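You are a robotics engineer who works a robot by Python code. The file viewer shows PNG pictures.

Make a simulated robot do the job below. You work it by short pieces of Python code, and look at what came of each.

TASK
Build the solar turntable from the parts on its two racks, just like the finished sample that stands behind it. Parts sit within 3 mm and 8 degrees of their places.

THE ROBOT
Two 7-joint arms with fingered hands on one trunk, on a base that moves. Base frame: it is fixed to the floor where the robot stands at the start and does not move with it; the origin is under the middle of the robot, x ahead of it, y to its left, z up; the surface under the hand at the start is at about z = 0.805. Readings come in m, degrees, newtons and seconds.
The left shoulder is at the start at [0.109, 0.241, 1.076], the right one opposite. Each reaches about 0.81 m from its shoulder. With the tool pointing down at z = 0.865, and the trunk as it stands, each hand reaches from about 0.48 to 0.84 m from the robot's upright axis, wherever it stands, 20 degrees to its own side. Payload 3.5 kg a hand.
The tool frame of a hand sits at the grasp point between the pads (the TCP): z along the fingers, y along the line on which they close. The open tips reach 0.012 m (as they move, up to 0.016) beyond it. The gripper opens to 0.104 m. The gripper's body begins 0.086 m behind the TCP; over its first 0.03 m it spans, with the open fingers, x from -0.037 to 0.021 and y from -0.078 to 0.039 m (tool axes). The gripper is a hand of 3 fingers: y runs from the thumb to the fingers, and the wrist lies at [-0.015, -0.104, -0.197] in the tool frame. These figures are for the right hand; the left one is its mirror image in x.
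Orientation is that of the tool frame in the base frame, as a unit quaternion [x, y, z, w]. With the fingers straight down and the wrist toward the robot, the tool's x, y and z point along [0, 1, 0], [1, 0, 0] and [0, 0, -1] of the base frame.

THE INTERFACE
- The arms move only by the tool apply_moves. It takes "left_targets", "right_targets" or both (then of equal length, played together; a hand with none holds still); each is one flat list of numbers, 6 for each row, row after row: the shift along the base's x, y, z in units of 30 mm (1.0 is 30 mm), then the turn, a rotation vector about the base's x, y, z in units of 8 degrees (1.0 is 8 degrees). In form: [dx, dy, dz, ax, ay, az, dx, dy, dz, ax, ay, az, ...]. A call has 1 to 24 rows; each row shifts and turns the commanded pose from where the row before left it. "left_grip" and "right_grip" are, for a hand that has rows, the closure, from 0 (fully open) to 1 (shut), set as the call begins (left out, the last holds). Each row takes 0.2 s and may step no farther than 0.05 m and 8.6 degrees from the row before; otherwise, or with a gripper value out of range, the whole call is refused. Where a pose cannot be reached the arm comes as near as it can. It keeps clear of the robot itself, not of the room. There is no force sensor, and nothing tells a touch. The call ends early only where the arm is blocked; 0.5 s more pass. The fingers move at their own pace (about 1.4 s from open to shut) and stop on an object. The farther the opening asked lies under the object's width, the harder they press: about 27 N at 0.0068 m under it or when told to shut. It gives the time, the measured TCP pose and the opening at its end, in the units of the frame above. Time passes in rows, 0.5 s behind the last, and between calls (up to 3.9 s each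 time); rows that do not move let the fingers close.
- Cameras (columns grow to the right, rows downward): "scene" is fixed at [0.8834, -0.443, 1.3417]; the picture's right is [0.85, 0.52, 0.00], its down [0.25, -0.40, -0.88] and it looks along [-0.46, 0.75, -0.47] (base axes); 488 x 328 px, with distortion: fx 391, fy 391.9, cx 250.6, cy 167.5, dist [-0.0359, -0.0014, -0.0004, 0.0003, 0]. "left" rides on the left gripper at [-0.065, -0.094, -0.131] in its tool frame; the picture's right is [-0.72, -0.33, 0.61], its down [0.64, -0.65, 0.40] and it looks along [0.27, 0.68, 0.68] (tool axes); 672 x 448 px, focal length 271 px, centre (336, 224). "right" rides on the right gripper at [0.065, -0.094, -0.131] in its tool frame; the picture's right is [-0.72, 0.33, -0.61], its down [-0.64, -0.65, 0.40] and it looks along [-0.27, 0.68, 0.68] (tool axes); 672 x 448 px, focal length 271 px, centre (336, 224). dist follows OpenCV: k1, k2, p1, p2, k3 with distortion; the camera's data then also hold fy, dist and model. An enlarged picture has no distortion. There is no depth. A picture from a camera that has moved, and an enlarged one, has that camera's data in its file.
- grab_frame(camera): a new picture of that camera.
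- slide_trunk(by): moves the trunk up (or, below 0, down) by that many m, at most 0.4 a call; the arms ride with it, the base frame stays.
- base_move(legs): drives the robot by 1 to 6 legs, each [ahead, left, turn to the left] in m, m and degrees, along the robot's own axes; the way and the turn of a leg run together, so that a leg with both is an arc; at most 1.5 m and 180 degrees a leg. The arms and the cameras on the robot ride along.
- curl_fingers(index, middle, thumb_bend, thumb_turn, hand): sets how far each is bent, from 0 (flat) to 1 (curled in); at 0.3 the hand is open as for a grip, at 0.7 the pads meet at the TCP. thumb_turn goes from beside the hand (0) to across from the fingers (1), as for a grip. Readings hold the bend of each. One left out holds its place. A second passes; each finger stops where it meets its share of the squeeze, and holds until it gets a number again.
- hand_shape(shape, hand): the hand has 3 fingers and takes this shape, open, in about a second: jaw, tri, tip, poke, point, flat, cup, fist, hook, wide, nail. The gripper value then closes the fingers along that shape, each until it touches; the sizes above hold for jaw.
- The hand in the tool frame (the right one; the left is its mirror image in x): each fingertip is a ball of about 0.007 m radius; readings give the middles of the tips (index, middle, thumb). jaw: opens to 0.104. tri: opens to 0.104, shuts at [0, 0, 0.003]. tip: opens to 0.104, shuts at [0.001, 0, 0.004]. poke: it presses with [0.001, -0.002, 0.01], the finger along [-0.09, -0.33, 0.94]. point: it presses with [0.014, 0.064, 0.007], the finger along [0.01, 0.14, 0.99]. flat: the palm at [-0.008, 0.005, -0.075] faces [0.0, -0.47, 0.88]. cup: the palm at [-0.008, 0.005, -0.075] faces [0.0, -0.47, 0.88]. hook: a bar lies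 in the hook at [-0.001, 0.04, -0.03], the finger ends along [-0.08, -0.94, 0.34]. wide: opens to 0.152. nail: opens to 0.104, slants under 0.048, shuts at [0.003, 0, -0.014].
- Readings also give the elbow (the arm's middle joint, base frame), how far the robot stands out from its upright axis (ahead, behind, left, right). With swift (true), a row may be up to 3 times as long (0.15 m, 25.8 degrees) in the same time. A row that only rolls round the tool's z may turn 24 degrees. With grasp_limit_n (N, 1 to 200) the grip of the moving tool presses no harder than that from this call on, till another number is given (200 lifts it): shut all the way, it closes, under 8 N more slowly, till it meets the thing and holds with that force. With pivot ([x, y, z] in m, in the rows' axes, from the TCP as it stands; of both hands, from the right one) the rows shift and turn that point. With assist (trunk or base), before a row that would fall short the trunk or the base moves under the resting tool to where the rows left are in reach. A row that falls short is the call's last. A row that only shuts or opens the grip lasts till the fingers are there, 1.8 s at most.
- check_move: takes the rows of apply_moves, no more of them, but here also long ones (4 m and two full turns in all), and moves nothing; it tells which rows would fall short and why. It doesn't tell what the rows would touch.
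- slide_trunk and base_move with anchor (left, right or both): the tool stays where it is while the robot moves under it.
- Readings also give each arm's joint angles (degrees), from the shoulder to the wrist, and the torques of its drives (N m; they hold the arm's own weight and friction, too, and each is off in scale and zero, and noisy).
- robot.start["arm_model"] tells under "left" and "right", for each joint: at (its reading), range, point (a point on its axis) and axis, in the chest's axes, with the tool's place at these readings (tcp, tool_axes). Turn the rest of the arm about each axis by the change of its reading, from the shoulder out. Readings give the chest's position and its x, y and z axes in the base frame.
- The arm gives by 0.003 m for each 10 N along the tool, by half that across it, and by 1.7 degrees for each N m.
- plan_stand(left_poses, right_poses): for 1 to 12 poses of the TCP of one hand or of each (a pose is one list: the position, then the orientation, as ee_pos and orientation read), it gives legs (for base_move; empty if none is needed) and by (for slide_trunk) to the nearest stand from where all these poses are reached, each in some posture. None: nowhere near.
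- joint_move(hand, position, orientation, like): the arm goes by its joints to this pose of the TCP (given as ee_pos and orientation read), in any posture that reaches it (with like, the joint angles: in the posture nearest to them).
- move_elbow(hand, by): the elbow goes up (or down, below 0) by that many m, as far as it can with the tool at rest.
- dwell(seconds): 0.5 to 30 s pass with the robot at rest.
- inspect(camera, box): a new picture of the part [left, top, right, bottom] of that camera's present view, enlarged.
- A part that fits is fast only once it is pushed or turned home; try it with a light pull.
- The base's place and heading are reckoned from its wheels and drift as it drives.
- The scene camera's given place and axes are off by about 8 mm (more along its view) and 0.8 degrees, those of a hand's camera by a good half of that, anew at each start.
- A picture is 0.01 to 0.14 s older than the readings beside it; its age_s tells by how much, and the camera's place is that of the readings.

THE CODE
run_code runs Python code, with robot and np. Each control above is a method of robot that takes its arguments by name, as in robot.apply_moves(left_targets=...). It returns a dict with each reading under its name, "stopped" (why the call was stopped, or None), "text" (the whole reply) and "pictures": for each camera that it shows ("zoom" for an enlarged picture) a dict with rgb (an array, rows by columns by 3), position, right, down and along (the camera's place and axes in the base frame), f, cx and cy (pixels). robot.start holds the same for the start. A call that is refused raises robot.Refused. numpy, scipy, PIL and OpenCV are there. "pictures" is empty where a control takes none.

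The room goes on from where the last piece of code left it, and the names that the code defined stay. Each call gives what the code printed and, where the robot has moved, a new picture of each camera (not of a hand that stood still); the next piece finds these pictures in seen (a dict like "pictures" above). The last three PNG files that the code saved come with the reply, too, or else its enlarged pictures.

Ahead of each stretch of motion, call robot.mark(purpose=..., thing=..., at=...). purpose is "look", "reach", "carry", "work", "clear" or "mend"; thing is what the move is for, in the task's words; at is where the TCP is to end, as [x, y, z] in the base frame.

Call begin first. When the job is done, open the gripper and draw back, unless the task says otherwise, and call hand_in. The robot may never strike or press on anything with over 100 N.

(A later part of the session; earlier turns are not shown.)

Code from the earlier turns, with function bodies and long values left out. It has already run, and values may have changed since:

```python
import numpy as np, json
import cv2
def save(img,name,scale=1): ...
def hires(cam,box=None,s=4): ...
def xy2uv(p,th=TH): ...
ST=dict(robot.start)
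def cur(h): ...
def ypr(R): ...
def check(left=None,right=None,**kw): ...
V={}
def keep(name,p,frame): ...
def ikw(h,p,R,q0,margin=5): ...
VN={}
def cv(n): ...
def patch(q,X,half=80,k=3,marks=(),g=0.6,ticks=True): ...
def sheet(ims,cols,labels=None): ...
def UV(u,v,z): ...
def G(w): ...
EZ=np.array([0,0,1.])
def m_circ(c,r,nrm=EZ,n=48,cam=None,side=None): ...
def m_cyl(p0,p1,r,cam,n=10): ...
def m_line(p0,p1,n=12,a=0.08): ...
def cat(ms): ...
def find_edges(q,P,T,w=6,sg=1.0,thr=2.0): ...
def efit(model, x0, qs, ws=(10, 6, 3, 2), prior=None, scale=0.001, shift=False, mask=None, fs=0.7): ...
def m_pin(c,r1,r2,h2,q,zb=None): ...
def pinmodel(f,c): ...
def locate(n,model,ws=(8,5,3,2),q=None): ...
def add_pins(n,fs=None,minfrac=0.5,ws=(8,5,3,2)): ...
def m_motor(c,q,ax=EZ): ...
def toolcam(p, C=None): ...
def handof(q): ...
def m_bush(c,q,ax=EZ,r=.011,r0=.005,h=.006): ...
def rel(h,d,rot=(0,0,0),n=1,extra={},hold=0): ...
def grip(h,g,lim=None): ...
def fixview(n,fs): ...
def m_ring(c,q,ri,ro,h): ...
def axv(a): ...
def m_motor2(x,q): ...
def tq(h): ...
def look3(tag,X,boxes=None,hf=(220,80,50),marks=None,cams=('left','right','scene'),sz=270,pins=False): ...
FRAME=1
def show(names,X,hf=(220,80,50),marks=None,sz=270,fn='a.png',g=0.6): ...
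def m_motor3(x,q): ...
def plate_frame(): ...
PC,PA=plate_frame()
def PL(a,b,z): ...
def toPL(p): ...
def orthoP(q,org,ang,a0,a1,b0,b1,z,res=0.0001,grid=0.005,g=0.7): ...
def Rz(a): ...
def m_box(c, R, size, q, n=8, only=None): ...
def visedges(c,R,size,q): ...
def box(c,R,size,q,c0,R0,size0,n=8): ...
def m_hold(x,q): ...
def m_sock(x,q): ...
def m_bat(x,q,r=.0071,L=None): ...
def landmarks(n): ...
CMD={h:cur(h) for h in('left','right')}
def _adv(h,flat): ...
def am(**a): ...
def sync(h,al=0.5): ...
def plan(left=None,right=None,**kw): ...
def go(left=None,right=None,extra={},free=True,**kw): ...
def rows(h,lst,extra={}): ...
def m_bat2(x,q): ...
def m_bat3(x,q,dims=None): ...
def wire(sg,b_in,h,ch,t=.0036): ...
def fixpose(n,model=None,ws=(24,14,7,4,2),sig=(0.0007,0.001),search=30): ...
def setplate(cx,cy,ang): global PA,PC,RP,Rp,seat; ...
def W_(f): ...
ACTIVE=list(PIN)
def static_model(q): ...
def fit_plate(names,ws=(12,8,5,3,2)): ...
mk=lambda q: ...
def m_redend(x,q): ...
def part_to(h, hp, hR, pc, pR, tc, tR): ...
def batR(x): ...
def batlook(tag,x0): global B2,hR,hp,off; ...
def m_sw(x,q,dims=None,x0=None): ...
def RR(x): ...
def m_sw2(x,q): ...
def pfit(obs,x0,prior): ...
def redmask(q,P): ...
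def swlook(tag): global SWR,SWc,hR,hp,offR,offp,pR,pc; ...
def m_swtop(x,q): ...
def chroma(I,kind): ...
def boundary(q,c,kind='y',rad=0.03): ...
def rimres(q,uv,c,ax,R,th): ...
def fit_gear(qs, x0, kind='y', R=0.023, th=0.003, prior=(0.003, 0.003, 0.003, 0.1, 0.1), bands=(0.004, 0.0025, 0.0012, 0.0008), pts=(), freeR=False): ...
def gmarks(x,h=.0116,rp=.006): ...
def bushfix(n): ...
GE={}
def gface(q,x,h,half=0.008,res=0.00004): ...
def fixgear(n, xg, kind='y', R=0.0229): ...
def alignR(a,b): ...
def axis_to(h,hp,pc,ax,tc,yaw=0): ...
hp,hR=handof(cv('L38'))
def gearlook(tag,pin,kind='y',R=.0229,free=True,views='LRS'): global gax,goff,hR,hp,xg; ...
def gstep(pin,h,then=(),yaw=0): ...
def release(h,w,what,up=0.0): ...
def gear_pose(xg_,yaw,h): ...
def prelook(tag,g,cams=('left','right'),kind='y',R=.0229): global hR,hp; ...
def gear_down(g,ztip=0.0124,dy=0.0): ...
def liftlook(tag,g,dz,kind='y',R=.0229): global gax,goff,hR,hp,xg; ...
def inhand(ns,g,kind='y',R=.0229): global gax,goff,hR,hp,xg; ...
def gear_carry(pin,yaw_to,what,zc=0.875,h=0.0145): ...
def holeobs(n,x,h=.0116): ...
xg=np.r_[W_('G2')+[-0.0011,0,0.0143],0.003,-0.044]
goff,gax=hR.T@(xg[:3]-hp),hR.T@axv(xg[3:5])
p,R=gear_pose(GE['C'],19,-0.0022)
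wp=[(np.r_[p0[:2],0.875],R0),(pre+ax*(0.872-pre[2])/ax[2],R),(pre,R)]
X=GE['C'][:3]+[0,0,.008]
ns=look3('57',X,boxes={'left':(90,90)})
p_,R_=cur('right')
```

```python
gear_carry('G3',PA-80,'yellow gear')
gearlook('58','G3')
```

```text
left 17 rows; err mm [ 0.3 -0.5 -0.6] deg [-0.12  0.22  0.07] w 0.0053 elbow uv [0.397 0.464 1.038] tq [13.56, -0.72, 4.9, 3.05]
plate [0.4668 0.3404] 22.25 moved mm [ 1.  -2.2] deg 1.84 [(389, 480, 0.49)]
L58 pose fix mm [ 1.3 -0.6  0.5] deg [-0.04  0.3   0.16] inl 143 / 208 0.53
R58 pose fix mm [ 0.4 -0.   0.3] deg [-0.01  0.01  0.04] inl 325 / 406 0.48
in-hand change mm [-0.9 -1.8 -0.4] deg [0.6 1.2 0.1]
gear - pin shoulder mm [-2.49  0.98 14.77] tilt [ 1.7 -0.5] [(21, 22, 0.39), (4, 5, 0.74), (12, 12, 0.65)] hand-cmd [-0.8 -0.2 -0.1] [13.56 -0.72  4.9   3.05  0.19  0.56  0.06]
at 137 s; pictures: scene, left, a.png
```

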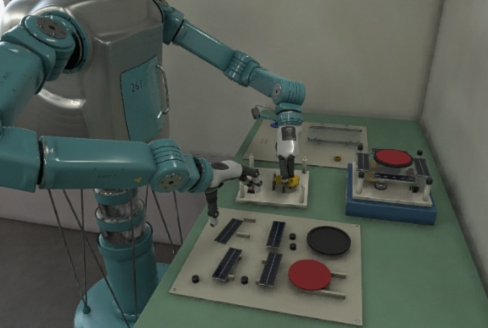

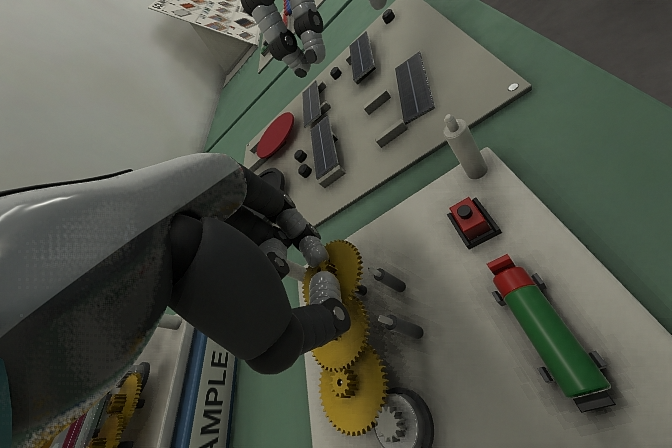

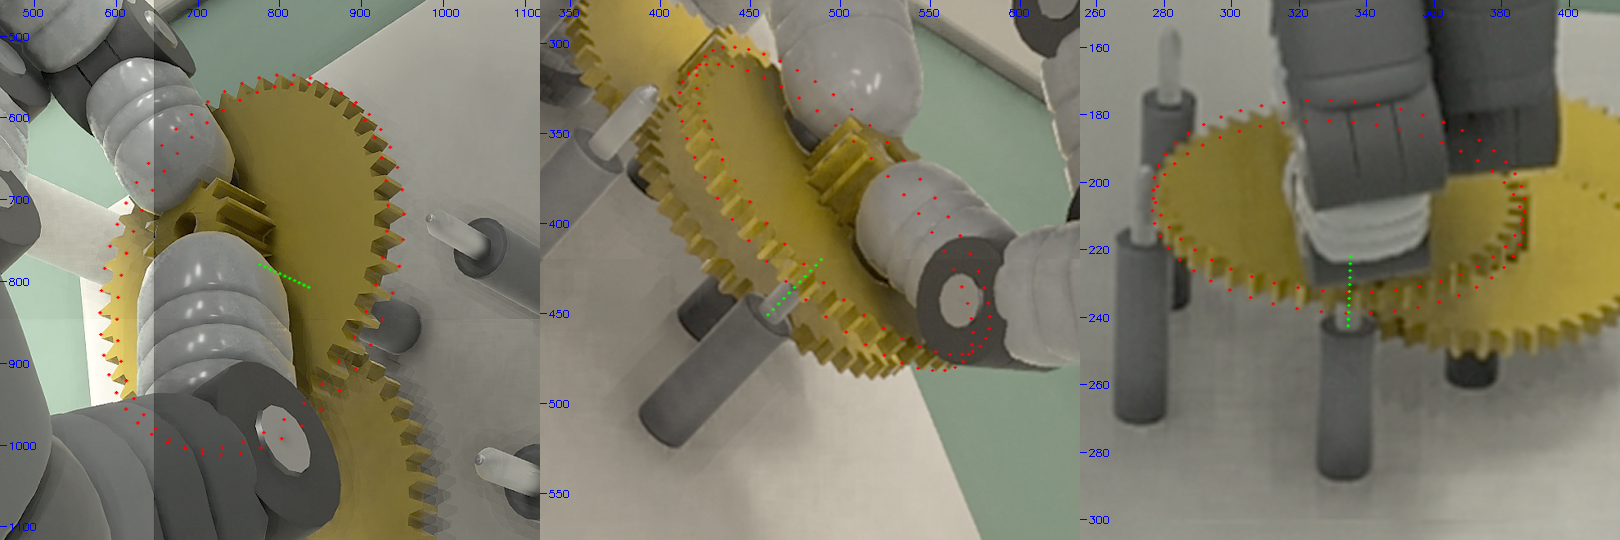

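```python
gstep('G3',0.0128,(.001,.0008))
gearlook('59','G3');print(ST['left_width'])
```

```text
plate [0.4668 0.3404] 22.25 moved mm [ 1.  -2.2] deg 1.84 [(367, 480, 0.5)]
L59 pose fix mm [ 0.5 -0.1  1.2] deg [0.11 0.17 0.08] inl 148 / 208 0.5
R59 pose fix mm [0.4 0.2 0.3] deg [-0.02  0.01  0.04] inl 304 / 391 0.49
in-hand change mm [-0.9  0.1  0.2] deg [ 2.7 -1.2  0.1]
gear - pin shoulder mm [-0.91  0.8  10.66] tilt [1.4 1.9] [(21, 22, 0.42), (6, 6, 0.76), (13, 14, 0.64)] hand-cmd [-1.   1.3 -0.1] [13.02 -1.51  4.69  2.77  0.23  0.57  0.01]
0.0058
at 138 s; pictures: scene, left, a.png
```

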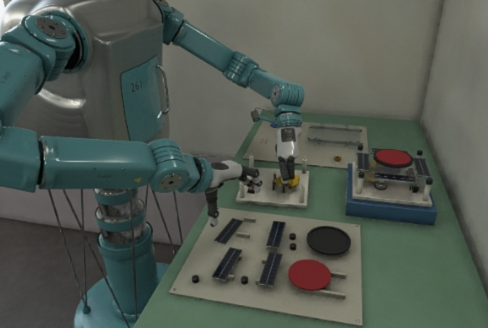

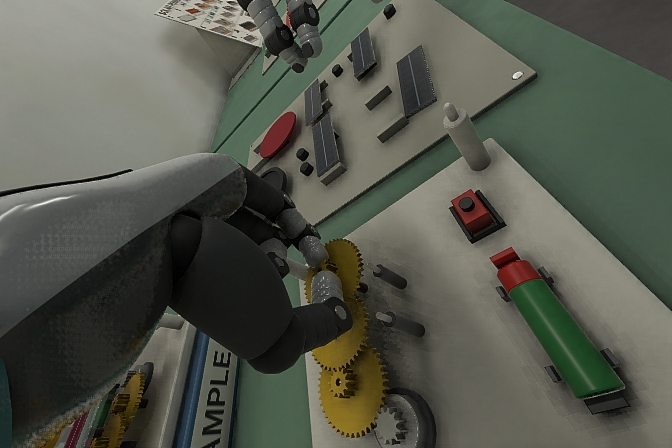

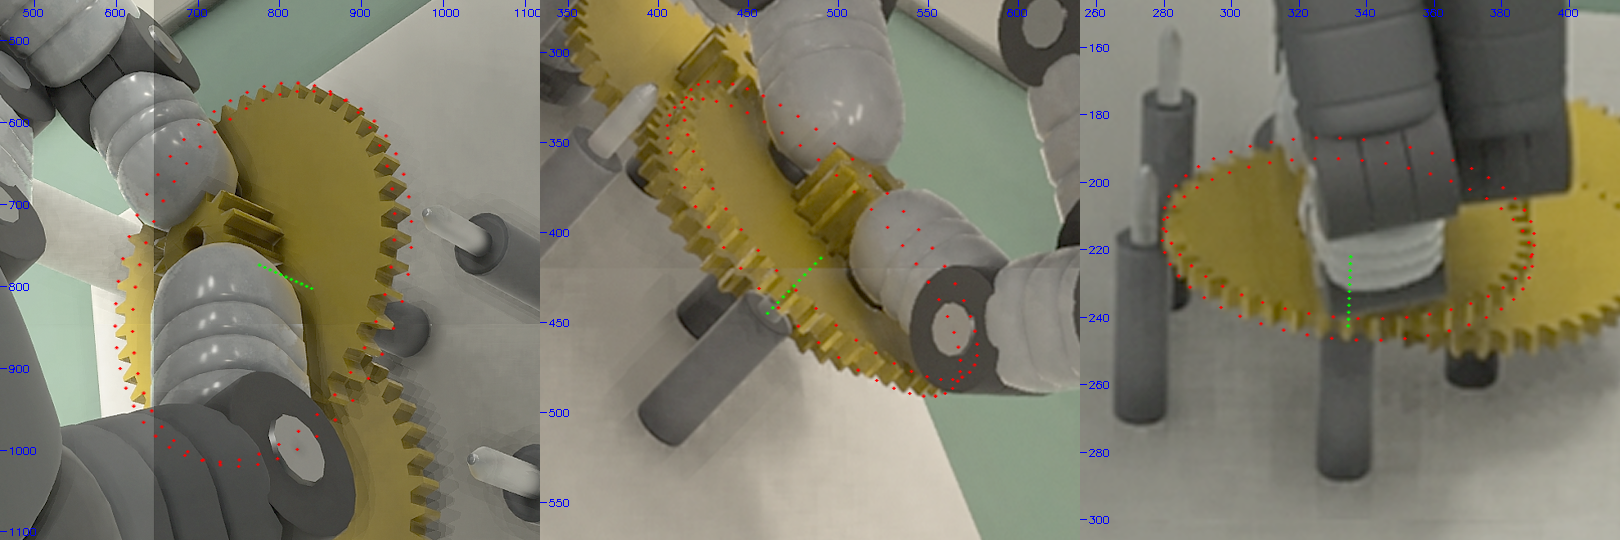

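```python
def holefit(tag,pin,x0,views='LRS'):
    ns=[c+tag for c in views];x=np.array(x0[:5])
    x,st=fit_gear([cv(n) for n in ns],x,bands=(.0025,.0018,.0012,.0008),prior=(.002,.002,.002,.05,.05))
    pt,s_,st2=holeobs('L'+tag,x)
    x2,st3=fit_gear([cv(n) for n in ns],x[:5],bands=(.0018,.0012,.0008),prior=(.002,.002,.002,.05,.05),pts=[pt]*3)
    print(tag,((x[:3]-W_(pin))*1000).round(2),np.degrees(x[3:5]).round(1),'hole shift',s_.round(1),st2,'->',((x2[:3]-W_(pin))*1000).round(2),np.degrees(x2[3:5]).round(1),st3)
    return x2
for t,z in (('48',.01),('49',.006),('50',0),('52',0),('53',0),('54',.001)): holefit(t,'G2',np.r_[W_('G2')+[0,0,z],0,0])
x58=holefit('58','G3',np.r_[W_('G3')+[-.002,.001,.0147],0,0]);x59=holefit('59','G3',np.r_[W_('G3')+[0,0,.0107],0,0])
save(sheet([patch(cv(n),x[:3]+[0,0,.008],220,1.8,gmarks(x)) for n,x in (('L58',x58),('L59',x59))],2),'a.png')
```

```text
48 [-0.18  0.59  9.84] [-1.6  0.4] hole shift [ 1.9 -2.9] (23, 24, 0.3) -> [-0.22  0.58  9.91] [-1.5  0.1] [(20, 23, 0.42), (10, 10, 0.61), (16, 16, 0.78)]
49 [-0.14  0.15  5.89] [-1.6 -0.2] hole shift [ 2.4 -2.6] (22, 24, 0.42) -> [-0.16  0.14  5.93] [-1.5 -0.3] [(21, 24, 0.45), (11, 12, 0.58), (14, 14, 0.65)]
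50 [0.2  0.2  0.19] [-0.5  1.5] hole shift [ 1.6 -2.3] (23, 24, 0.24) -> [0.19 0.17 0.23] [-0.4  1.3] [(21, 22, 0.53), (13, 15, 0.73), (13, 13, 0.69)]
52 [-0.09 -0.05 -0.01] [0.2 0.9] hole shift [ 1.5 -3. ] (23, 24, 0.21) -> [-0.08 -0.08 -0.01] [0.3 0.7] [(21, 22, 0.54), (15, 16, 0.67), (10, 10, 0.64)]
53 [-0.19  0.01  0.05] [0.6 0.5] hole shift [ 1.8 -2.9] (24, 24, 0.16) -> [-0.19 -0.01  0.07] [0.6 0.4] [(21, 22, 0.47), (14, 14, 0.76), (9, 9, 0.61)]
54 [-0.36  0.16  0.83] [ 0.8 -0.6] hole shift [ 1.9 -2.5] (24, 24, 0.24) -> [-0.33  0.13  0.83] [ 0.8 -0.7] [(21, 23, 0.45), (12, 14, 0.67), (10, 10, 0.72)]
58 [-2.56  1.12 14.84] [ 2.1 -0.5] hole shift [ 2.6 -3.7] (19, 24, 0.32) -> [-2.51  1.07 14.8 ] [ 2.  -0.6] [(21, 22, 0.5), (5, 6, 0.83), (12, 12, 0.77)]
59 [-0.95  0.91 10.68] [1.8 2. ] hole shift [ 1.6 -3.3] (18, 24, 0.19) -> [-0.48  0.57 10.23] [1.4 1.4] [(21, 22, 0.56), (5, 5, 0.7), (11, 11, 0.64)]
at 138 s; pictures: a.png
```

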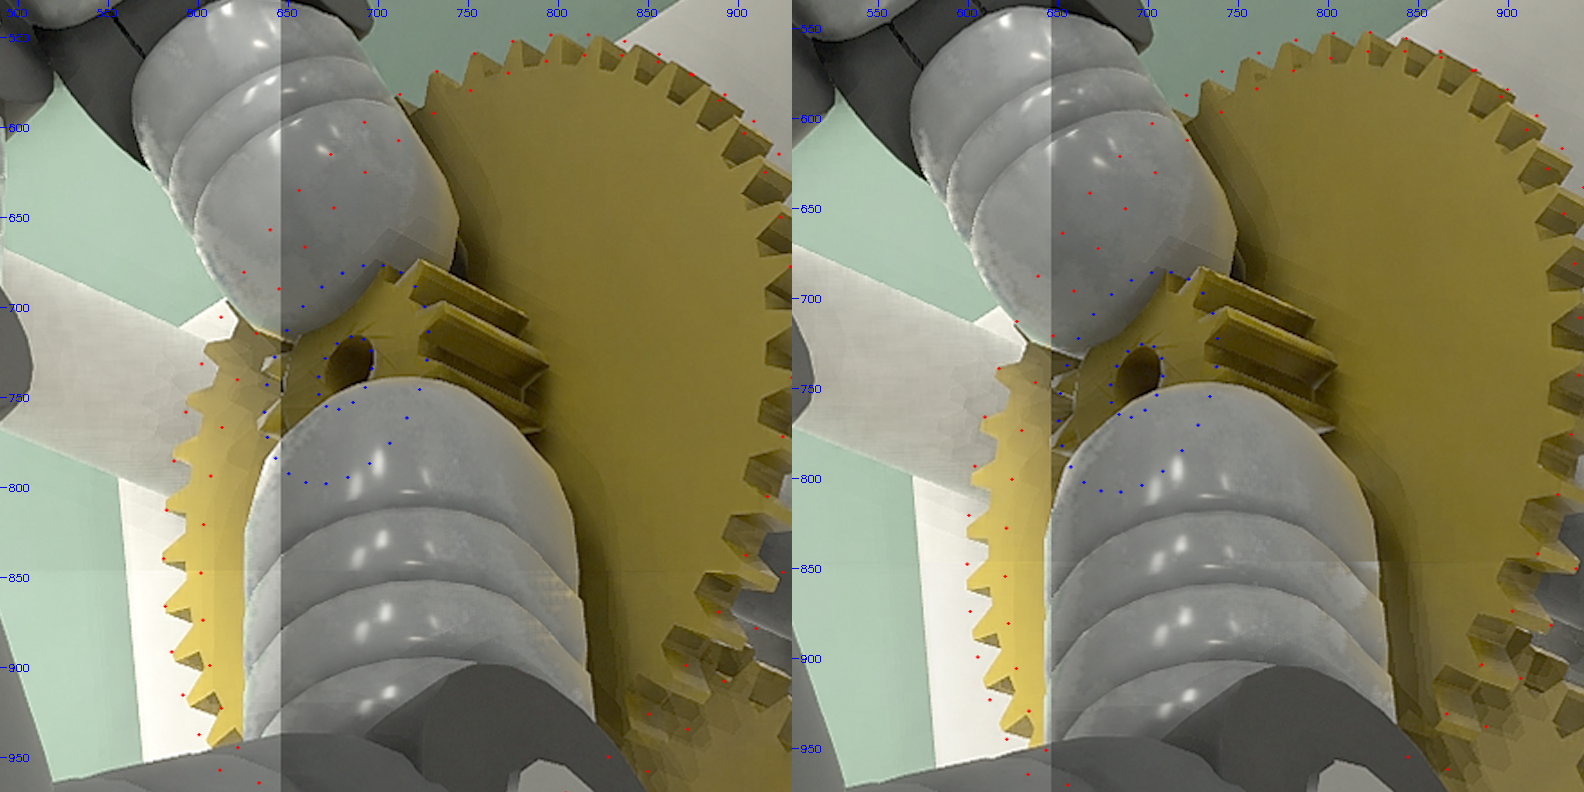

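```python
h58=handof(cv('L58'));goff=h58[1].T@(x58[:3]-h58[0]);gax=h58[1].T@axv(x58[3:5])
hp,hR=handof(cv('L59'));c=hp+hR@goff;a=hR@gax;x0=np.r_[c,a[:2]/a[2]]
print(((c-W_('G3'))*1000).round(2),np.degrees(x0[3:5]).round(1))
x,st=fit_gear([cv(n) for n in ('L59','R59','S59')],x0,bands=(.001,.0007,.0005),prior=(.0005,.0005,.0005,.01,.01));print(((x[:3]-W_('G3'))*1000).round(2),np.degrees(x[3:5]).round(1),st)
xg=x
show(['L59','R59','S59'],W_('G3')+[0,0,.012],hf=(260,120,70),marks=lambda q:gmarks(xg)+[(np.array([W_('G3')+[0,0,z] for z in np.arange(0,.011,.001)]),(0,255,0))])
```

```text
[-0.28  1.5  10.95] [ 0.1 -0.6]
[-0.71  0.87 10.96] [0.4 0.6] [(13, 14, 0.58), (6, 6, 0.48), (7, 7, 0.57)]
at 138 s; pictures: a.png
```

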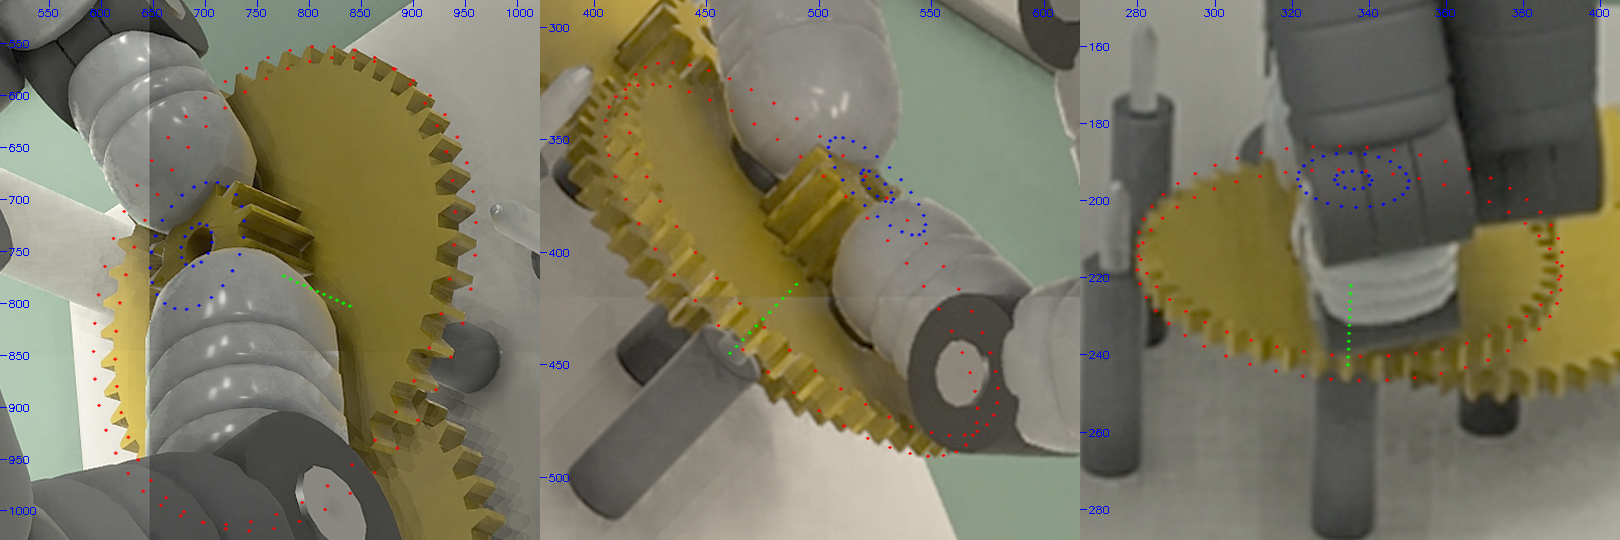

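```python
def same(n,n0):
    a,b=V[n],V[n0]
    K=lambda p:np.array([[p['f'],0,p['cx']],[0,p['f'],p['cy']],[0,0,1.]])
    return K(a),K(b)
print([(V[n]['f'],V[n]['cx'],V[n]['cy']) for n in ('L57','L58','L59')])
ims=[]
for n in ('L57','L58','L59'):
    p=V[n];uv=np.array([p['cx'],p['cy']])+np.array([0,45])*p['f']/271.2
    ims.append(patch(cv(n),uv,260,1.0,ticks=False))
g=[cv2.cvtColor(i,cv2.COLOR_RGB2GRAY) for i in ims]
ov=np.stack([g[1],g[2],g[2]],2)
save(cv2.resize(sheet(ims+[ov],4),None,fx=.9,fy=.9),'a.png');save(cv2.resize(ov,None,fx=2,fy=2),'b.png')
```

```text
[(1627.1999999999998, 648, 246), (1627.1999999999998, 786, 456), (1627.1999999999998, 792, 468)]
at 138 s; pictures: a.png, b.png
```

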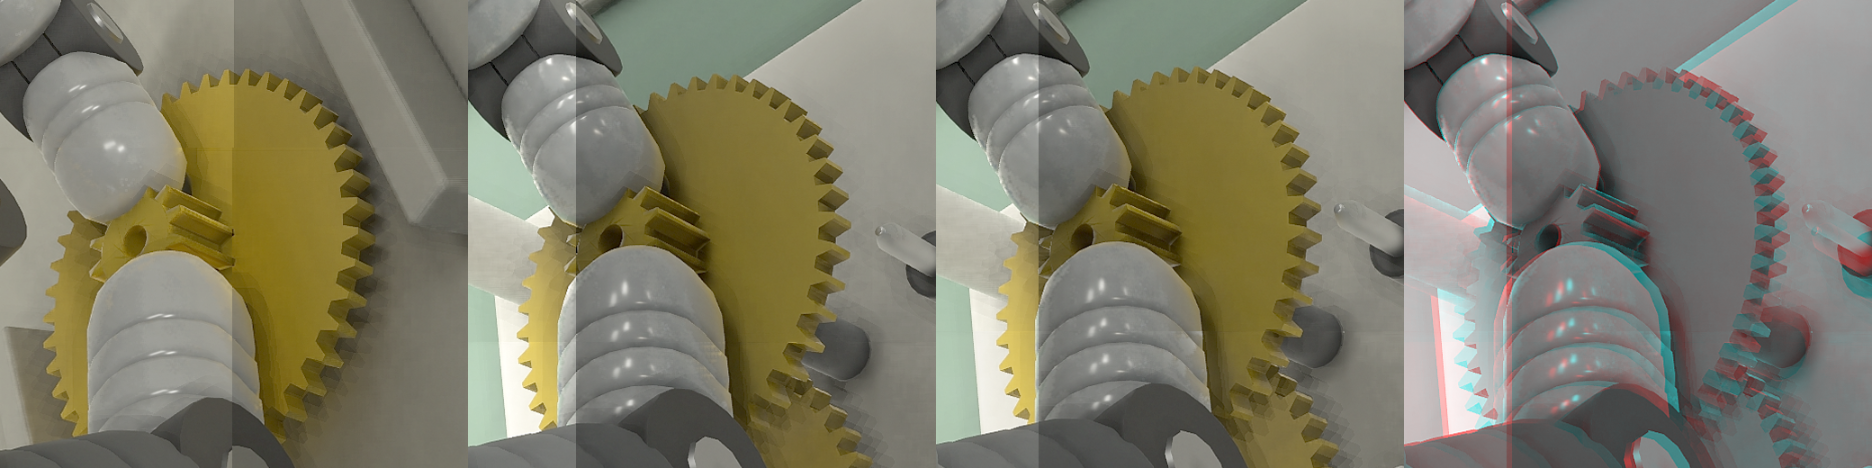

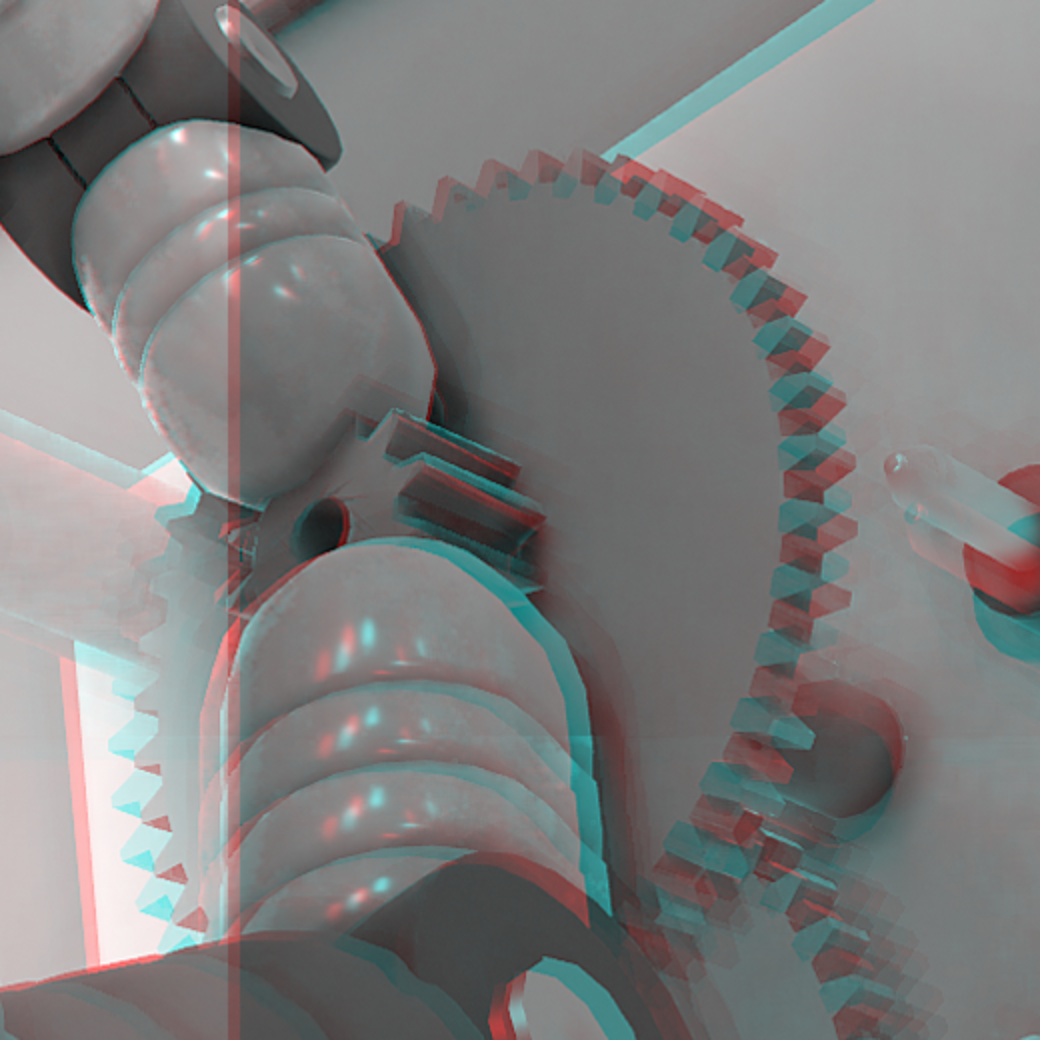

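```python
rows('left',[(0.0009,-0.00085,0,1.6,-1.3,0),(0,0,-.001),(0,0,-.0012),(0,0,-.0012)])
x=np.r_[W_('G3')+[-.00093,.00085,.01067],np.radians([1.6,2.0])];goff=hR.T@(x[:3]-hp);gax=hR.T@axv(x[3:5])
gearlook('60','G3');print(ST['left_width'])
```

```text
plate [0.4669 0.3403] 22.24 moved mm [ 1.  -2.3] deg 1.83 [(363, 480, 0.48)]
L60 pose fix mm [ 0.  -0.  -0.1] deg [-0.   -0.05  0.  ] inl 121 / 195 0.48
R60 pose fix mm [0.4 0.  0.3] deg [-0.02  0.02  0.03] inl 286 / 368 0.45
in-hand change mm [-0.4 -0.5 -0.6] deg [0.4 0.3 0. ]
gear - pin shoulder mm [0.08 0.3  6.89] tilt [0.5 0.6] [(20, 22, 0.46), (9, 10, 0.77), (12, 12, 0.86)] hand-cmd [-0.1  1.3 -0.9] [13.2  -1.23  4.67  2.73  0.23  0.55  0.01]
0.0058
at 139 s; pictures: scene, left, a.png
```

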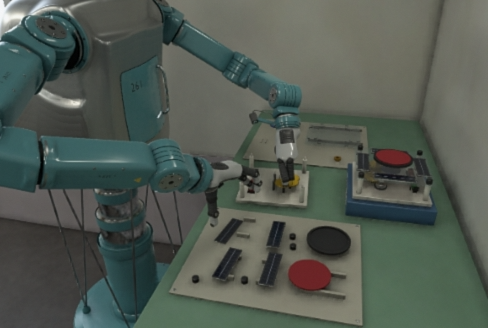

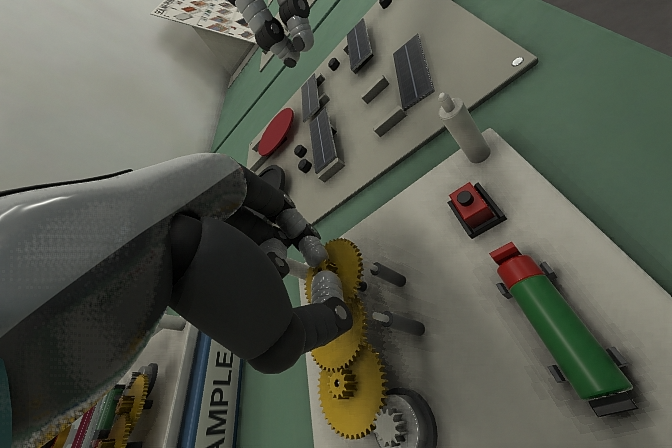

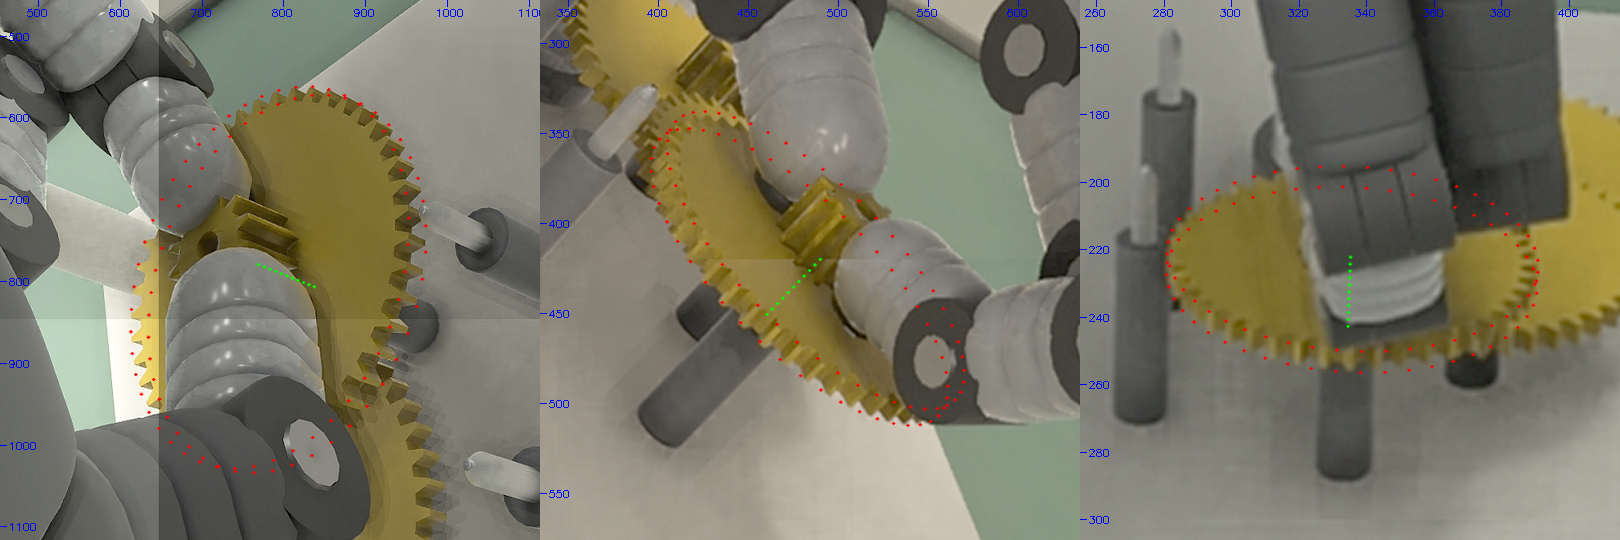

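```python
robot.mark(purpose="work", thing="yellow gear", at=[float(x) for x in CMD['left'][0]-np.array([0,0,0.007])])
rows('left',[(0,-.0001,-.0015),(0,0,-.002)])
gearlook('61','G3')
dz=xg[2]-W_('G3')[2]
if dz<0.0043:
    rows('left',[(0,0,-.002),(0,0,-(dz-.002)),(0,0,-.0015),(0,0,-.001)])
    gearlook('62','G3')
```

```text
plate [0.4668 0.3404] 22.24 moved mm [ 1.  -2.2] deg 1.83 [(369, 480, 0.5)]
L61 pose fix mm [0.1 1.3 1.3] deg [-0.14  0.55  0.09] inl 133 / 200 0.51
R61 pose fix mm [0.3 0.2 0.3] deg [-0.02  0.02  0.03] inl 282 / 365 0.43
in-hand change mm [0.3 0.5 0.5] deg [-0.4 -0.4 -0.1]
gear - pin shoulder mm [-0.22  0.32  3.55] tilt [0.5 0.9] [(21, 22, 0.52), (12, 14, 0.6), (15, 15, 0.92)] hand-cmd [-1.1  1.8 -0.3] [12.62 -1.08  4.17  2.48  0.16  0.36  0.06]
plate [0.4668 0.3404] 22.24 moved mm [ 1.  -2.2] deg 1.83 [(361, 480, 0.48)]
L62 pose fix mm [ 0.3  1.4 -1.1] deg [-0.3  -0.   -0.08] inl 117 / 192 0.49
R62 pose fix mm [0.4 0.1 0.3] deg [-0.01  0.02  0.03] inl 289 / 374 0.42
in-hand change mm [-0.5 -0.  -0.6] deg [0.4 0.2 0. ]
gear - pin shoulder mm [0.04 0.01 0.14] tilt [0.4 1.1] [(20, 22, 0.48), (13, 14, 0.61), (15, 17, 0.95)] hand-cmd [-0.3  1.7  1.7] [11.25 -0.57  3.62  1.9   0.05  0.28 -0.01]
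at 141 s; pictures: scene, left, a.png
```

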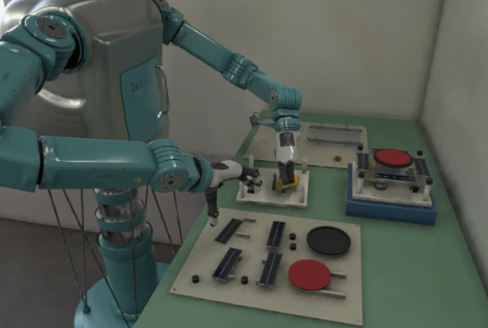

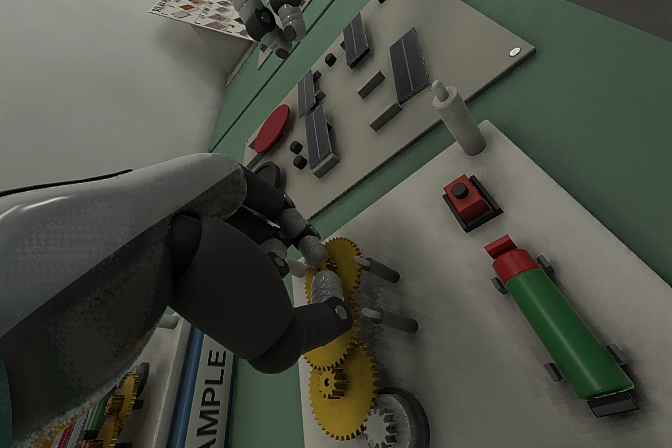

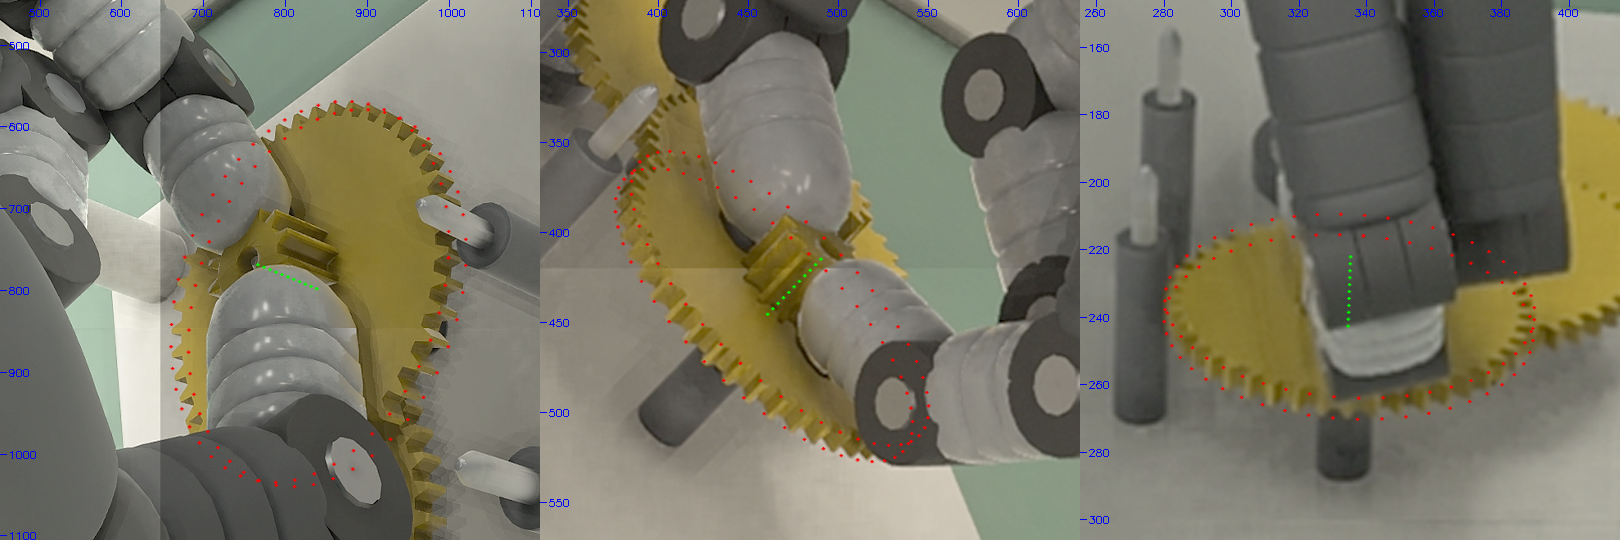

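```python
print(GE['D'],GE['E'])
for yaw in (19,30,40,50):
    p,R=gear_pose(GE['D'],yaw,-0.0022);q,e,el=ikw('left',p,R,np.array([35,30,-50,85,20,-80,40.]));print(yaw,q.round(0),round(e,5),xy2uv(el).round(3))
print(robot.start['arm_model']['left'])
```

```text
[ 0.33    0.7333  0.8135 -0.0064 -0.0076  0.0229] [ 0.2686  0.7206  0.8043 -0.0085 -0.0096  0.0225]
19 [ 18.  69. -30. 102.  45. -43.  33.] 2e-05 [0.188 0.681 1.083]
30 [ 16.  66. -28. 105.  35. -52.  48.] 0.00013 [0.187 0.675 1.069]
40 [ 16.  63. -27. 107.  28. -60.  58.] 4e-05 [0.19  0.667 1.054]
50 [ 17.  59. -26. 107.  23. -69.  67.] 1e-05 [0.196 0.656 1.039]
{'at': [14.75, 81.44, 61.55, 114.57, 94.03, -115.17, 18.83], 'range': [[-66.0, 170.0], [-23.0, 147.0], [-147.0, 147.0], [2.0, 144.0], [-164.0, 164.0], [-115.0, 115.0], [-172.0, 172.0]], 'point': [[0.02, 0.1735, 0.0], [0.02, 0.2405, 0.0], [0.0234, 0.33, -0.013], [0.0383, 0.5425, -0.0158], [0.0602, 0.5439, 0.0752], [0.0984, 0.4886, 0.2522], [0.1414, 0.4886, 0.2179]], 'axis': [[0.0, -1.0, 0.0], [0.967, 0.0, 0.2547], [-0.0379, -0.9888, 0.144], [0.9702, -0.071, -0.2317], [-0.2019, 0.292, -0.9349], [-0.2018, -0.9464, -0.2521], [-0.7816, 0.0005, 0.6238]], 'slides': [False, False, False, False, False, False, False], 'tcp': [0.2486, 0.4734, 0.0871], 'tool_axes': [[0.0004, 1.0, -0.0003], [0.9686, -0.0004, 0.2488], [0.2488, -0.0004, -0.9686]]}
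at 141 s; pictures: none, as the robot has not moved
```

```python
release('left',0.022,'yellow gear',up=0.0015);ACTIVE.remove('G3')
p,R=gear_pose(GE['D'],40,-0.0022);ax=axv(GE['D'][3:5]);p0,R0=CMD['left'];pre=p+ax*0.016
wp=[(np.r_[p0[:2],0.875],R0),(np.r_[pre[:2],0.872],R),(pre,R)]
robot.mark(purpose="reach", thing="yellow gear", at=[float(x) for x in p])
go(wp,acc=0.01,vend=0.005,blend=0.025)
prelook('63','D',cams=('left','right','scene'))
```

```text
left 20 rows; err mm [1.1 0.3 1.1] deg [-0.33  0.06  0.2 ] w 0.0219 elbow uv [0.206 0.684 1.102] tq [7.06, 9.69, 5.29, 1.73]
L63 gear fix mm [-0.4 -0.  -0.4] [(23, 26, 0.42)]
tips in gear frame [[19.9, -0.3, 27.4], [-2.1, 10.5, 61.9], [-17.5, -0.9, 29.2]] hand-cmd [ 0.2 -0.4  0.5] [ 7.06  9.69  5.29  1.73 -0.36  0.21  0.06]
at 147 s; pictures: scene, left, a.png
```

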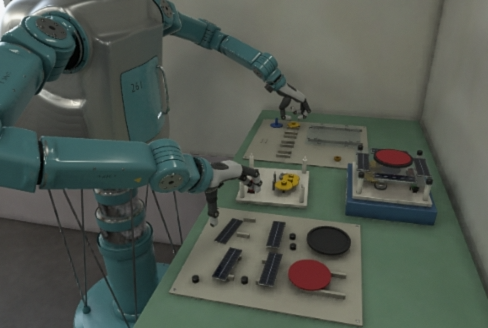

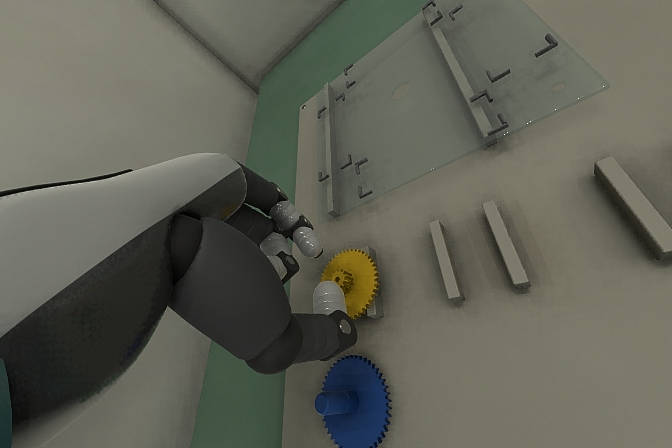

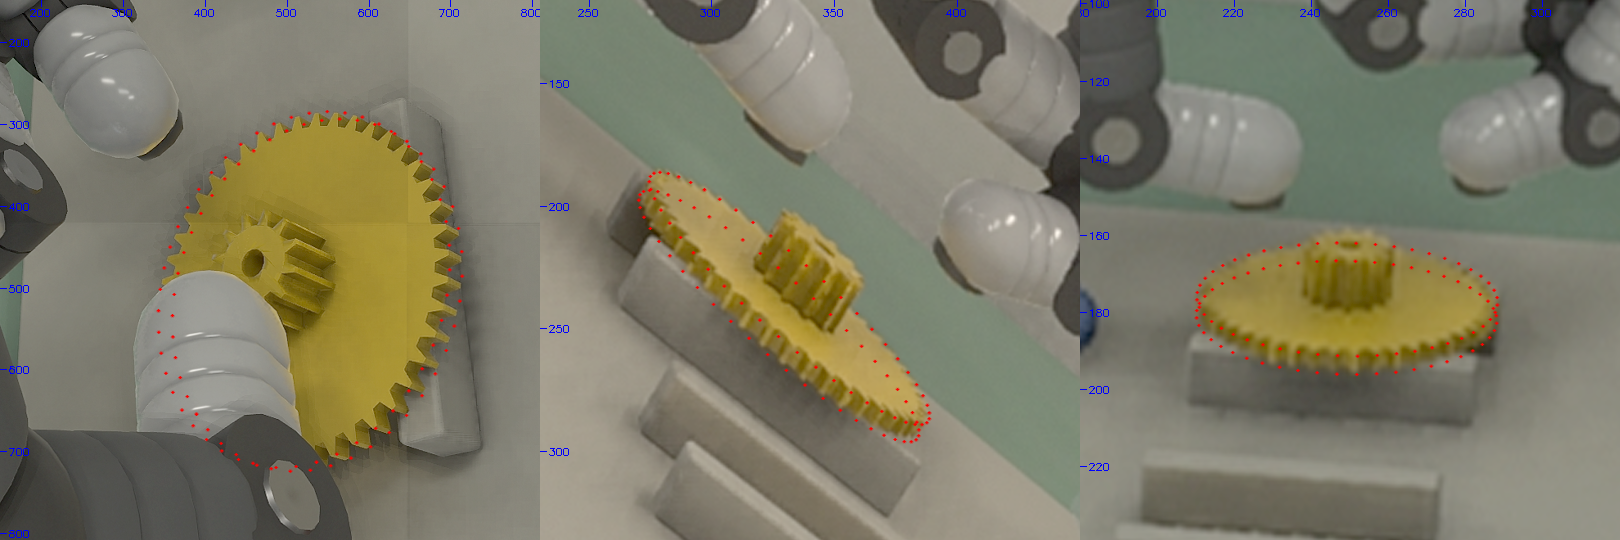

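```python
keep('L63w',hires('left',[290,0,640,230],4),FRAME);VN['L63w']=VN['L63'].copy()
keep('L63e',hires('left',[300,340,410,448],6),FRAME);VN['L63e']=VN['L63'].copy()
keep('S63w',hires('scene',[255,108,375,172],6),1);keep('S63p',hires('scene',[228,145,320,212],6),1)
go([gear_down('D',dy=0.001)],acc=.004,vend=.002,free=False)
rows('left',[(0,0,-.0004),(0,0,0),(0,0,0),(0,0,0)],extra=dict(left_grip=1.0,grasp_limit_n=8))
X=GE['D'][:3]+[0,0,.008];ns=look3('64',X,boxes={'left':(90,90)});inhand(ns,'D');print(ST['left_width'],ST['left_fingertips'])
show(ns,X,hf=(330,110,70),marks=lambda q:gmarks(xg)[:2])
```

```text
left 4 rows; err mm [-0.7  0.5 -0.1] deg [-0.11 -0.05  0.12] w 0.0219 elbow uv [0.201 0.684 1.095] tq [6.75, 8.73, 4.82, 1.66]
[ 0.3317  0.7324  0.8137  0.0041 -0.0037  0.0229] [(25, 26, 0.37), (11, 11, 0.48), (9, 9, 0.7)]
in hand [-0.0032 -0.0013 -0.0026] [-0.0057  0.0544 -0.9985] hand-cmd [ 0.8 -0.9 -0.3]
0.0054 [[-0.004, 0.0084, -0.0135], [0.0085, -0.0039, -0.0565], [-0.0024, -0.0128, -0.0148]]
at 150 s; pictures: scene, left, a.png
```

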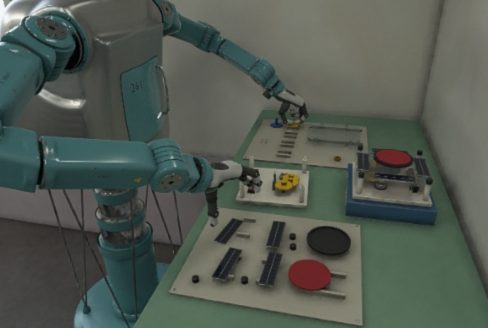

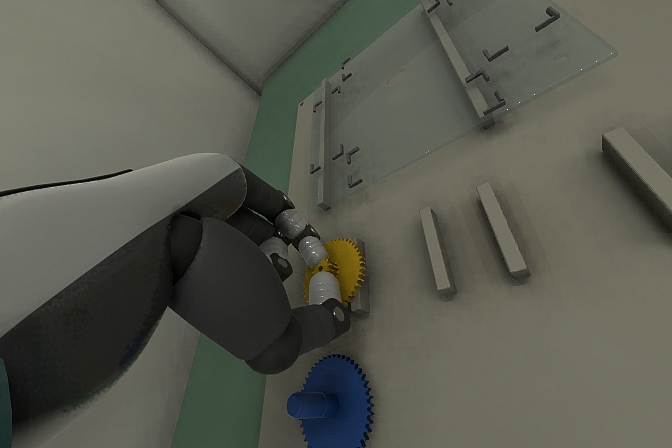

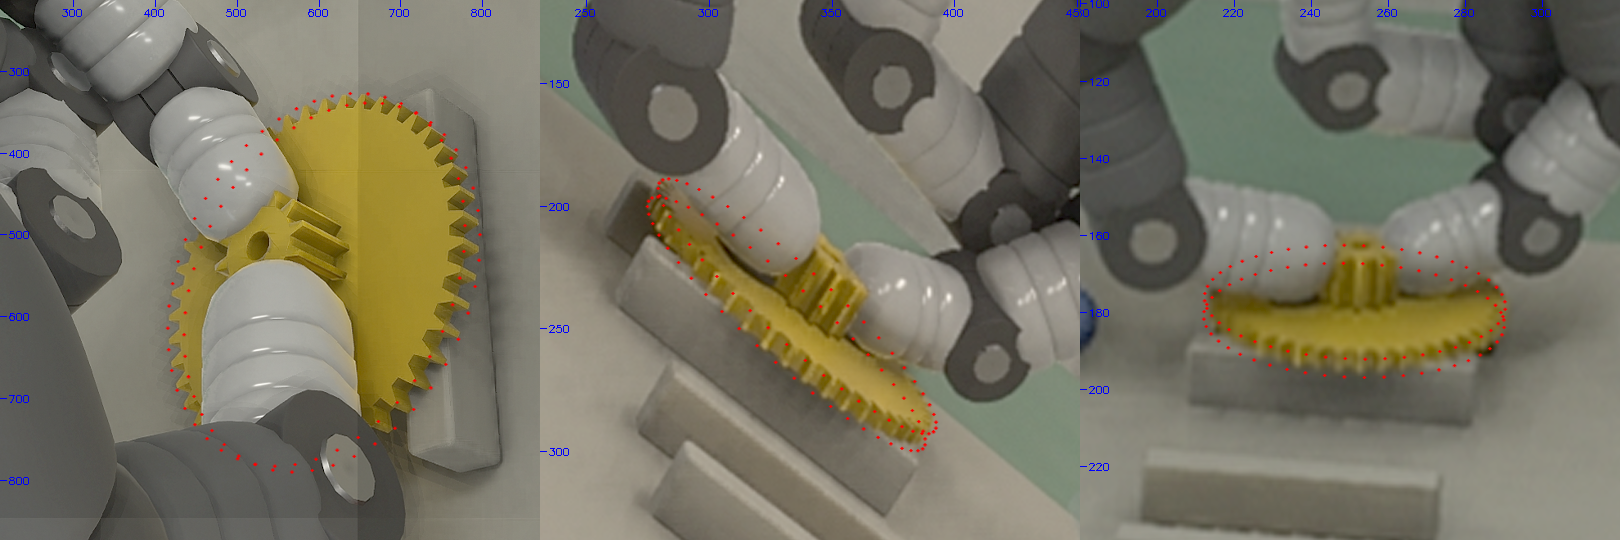

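```python
keep('L64w',hires('left',[290,0,640,230],4),FRAME)
keep('L64e',hires('left',[275,340,390,448],6),FRAME)
gear_carry('G4',PA-55,'yellow gear')
gearlook('65','G4');print(ST['left_width'])
```

```text
left 18 rows; err mm [ 1.8 -0.8 -0.2] deg [0.04 0.23 0.24] w 0.0054 elbow uv [0.372 0.486 1.014] tq [11.37, -0.93, 4.75, 2.95]
plate [0.4669 0.3402] 22.23 moved mm [ 1.1 -2.4] deg 1.82 [(303, 414, 0.53)]
L65 pose fix mm [-0.2 -0.3  1.2] deg [-0.07  0.01  0.01] inl 154 / 223 0.5
R65 pose fix mm [0.3 0.  0.3] deg [-0.03  0.01  0.02] inl 263 / 350 0.43
in-hand change mm [ 0.1 -0.2  0.1] deg [0.5 1.2 0.1]
gear - pin shoulder mm [-0.11  0.8  14.54] tilt [ 1.6 -0.1] [(17, 17, 0.48), (9, 14, 0.61), (8, 9, 0.34)] hand-cmd [0.1 0.5 0.1] [11.37 -0.93  4.75  2.95 -0.1   0.65  0.01]
0.0054
at 154 s; pictures: scene, left, a.png
```

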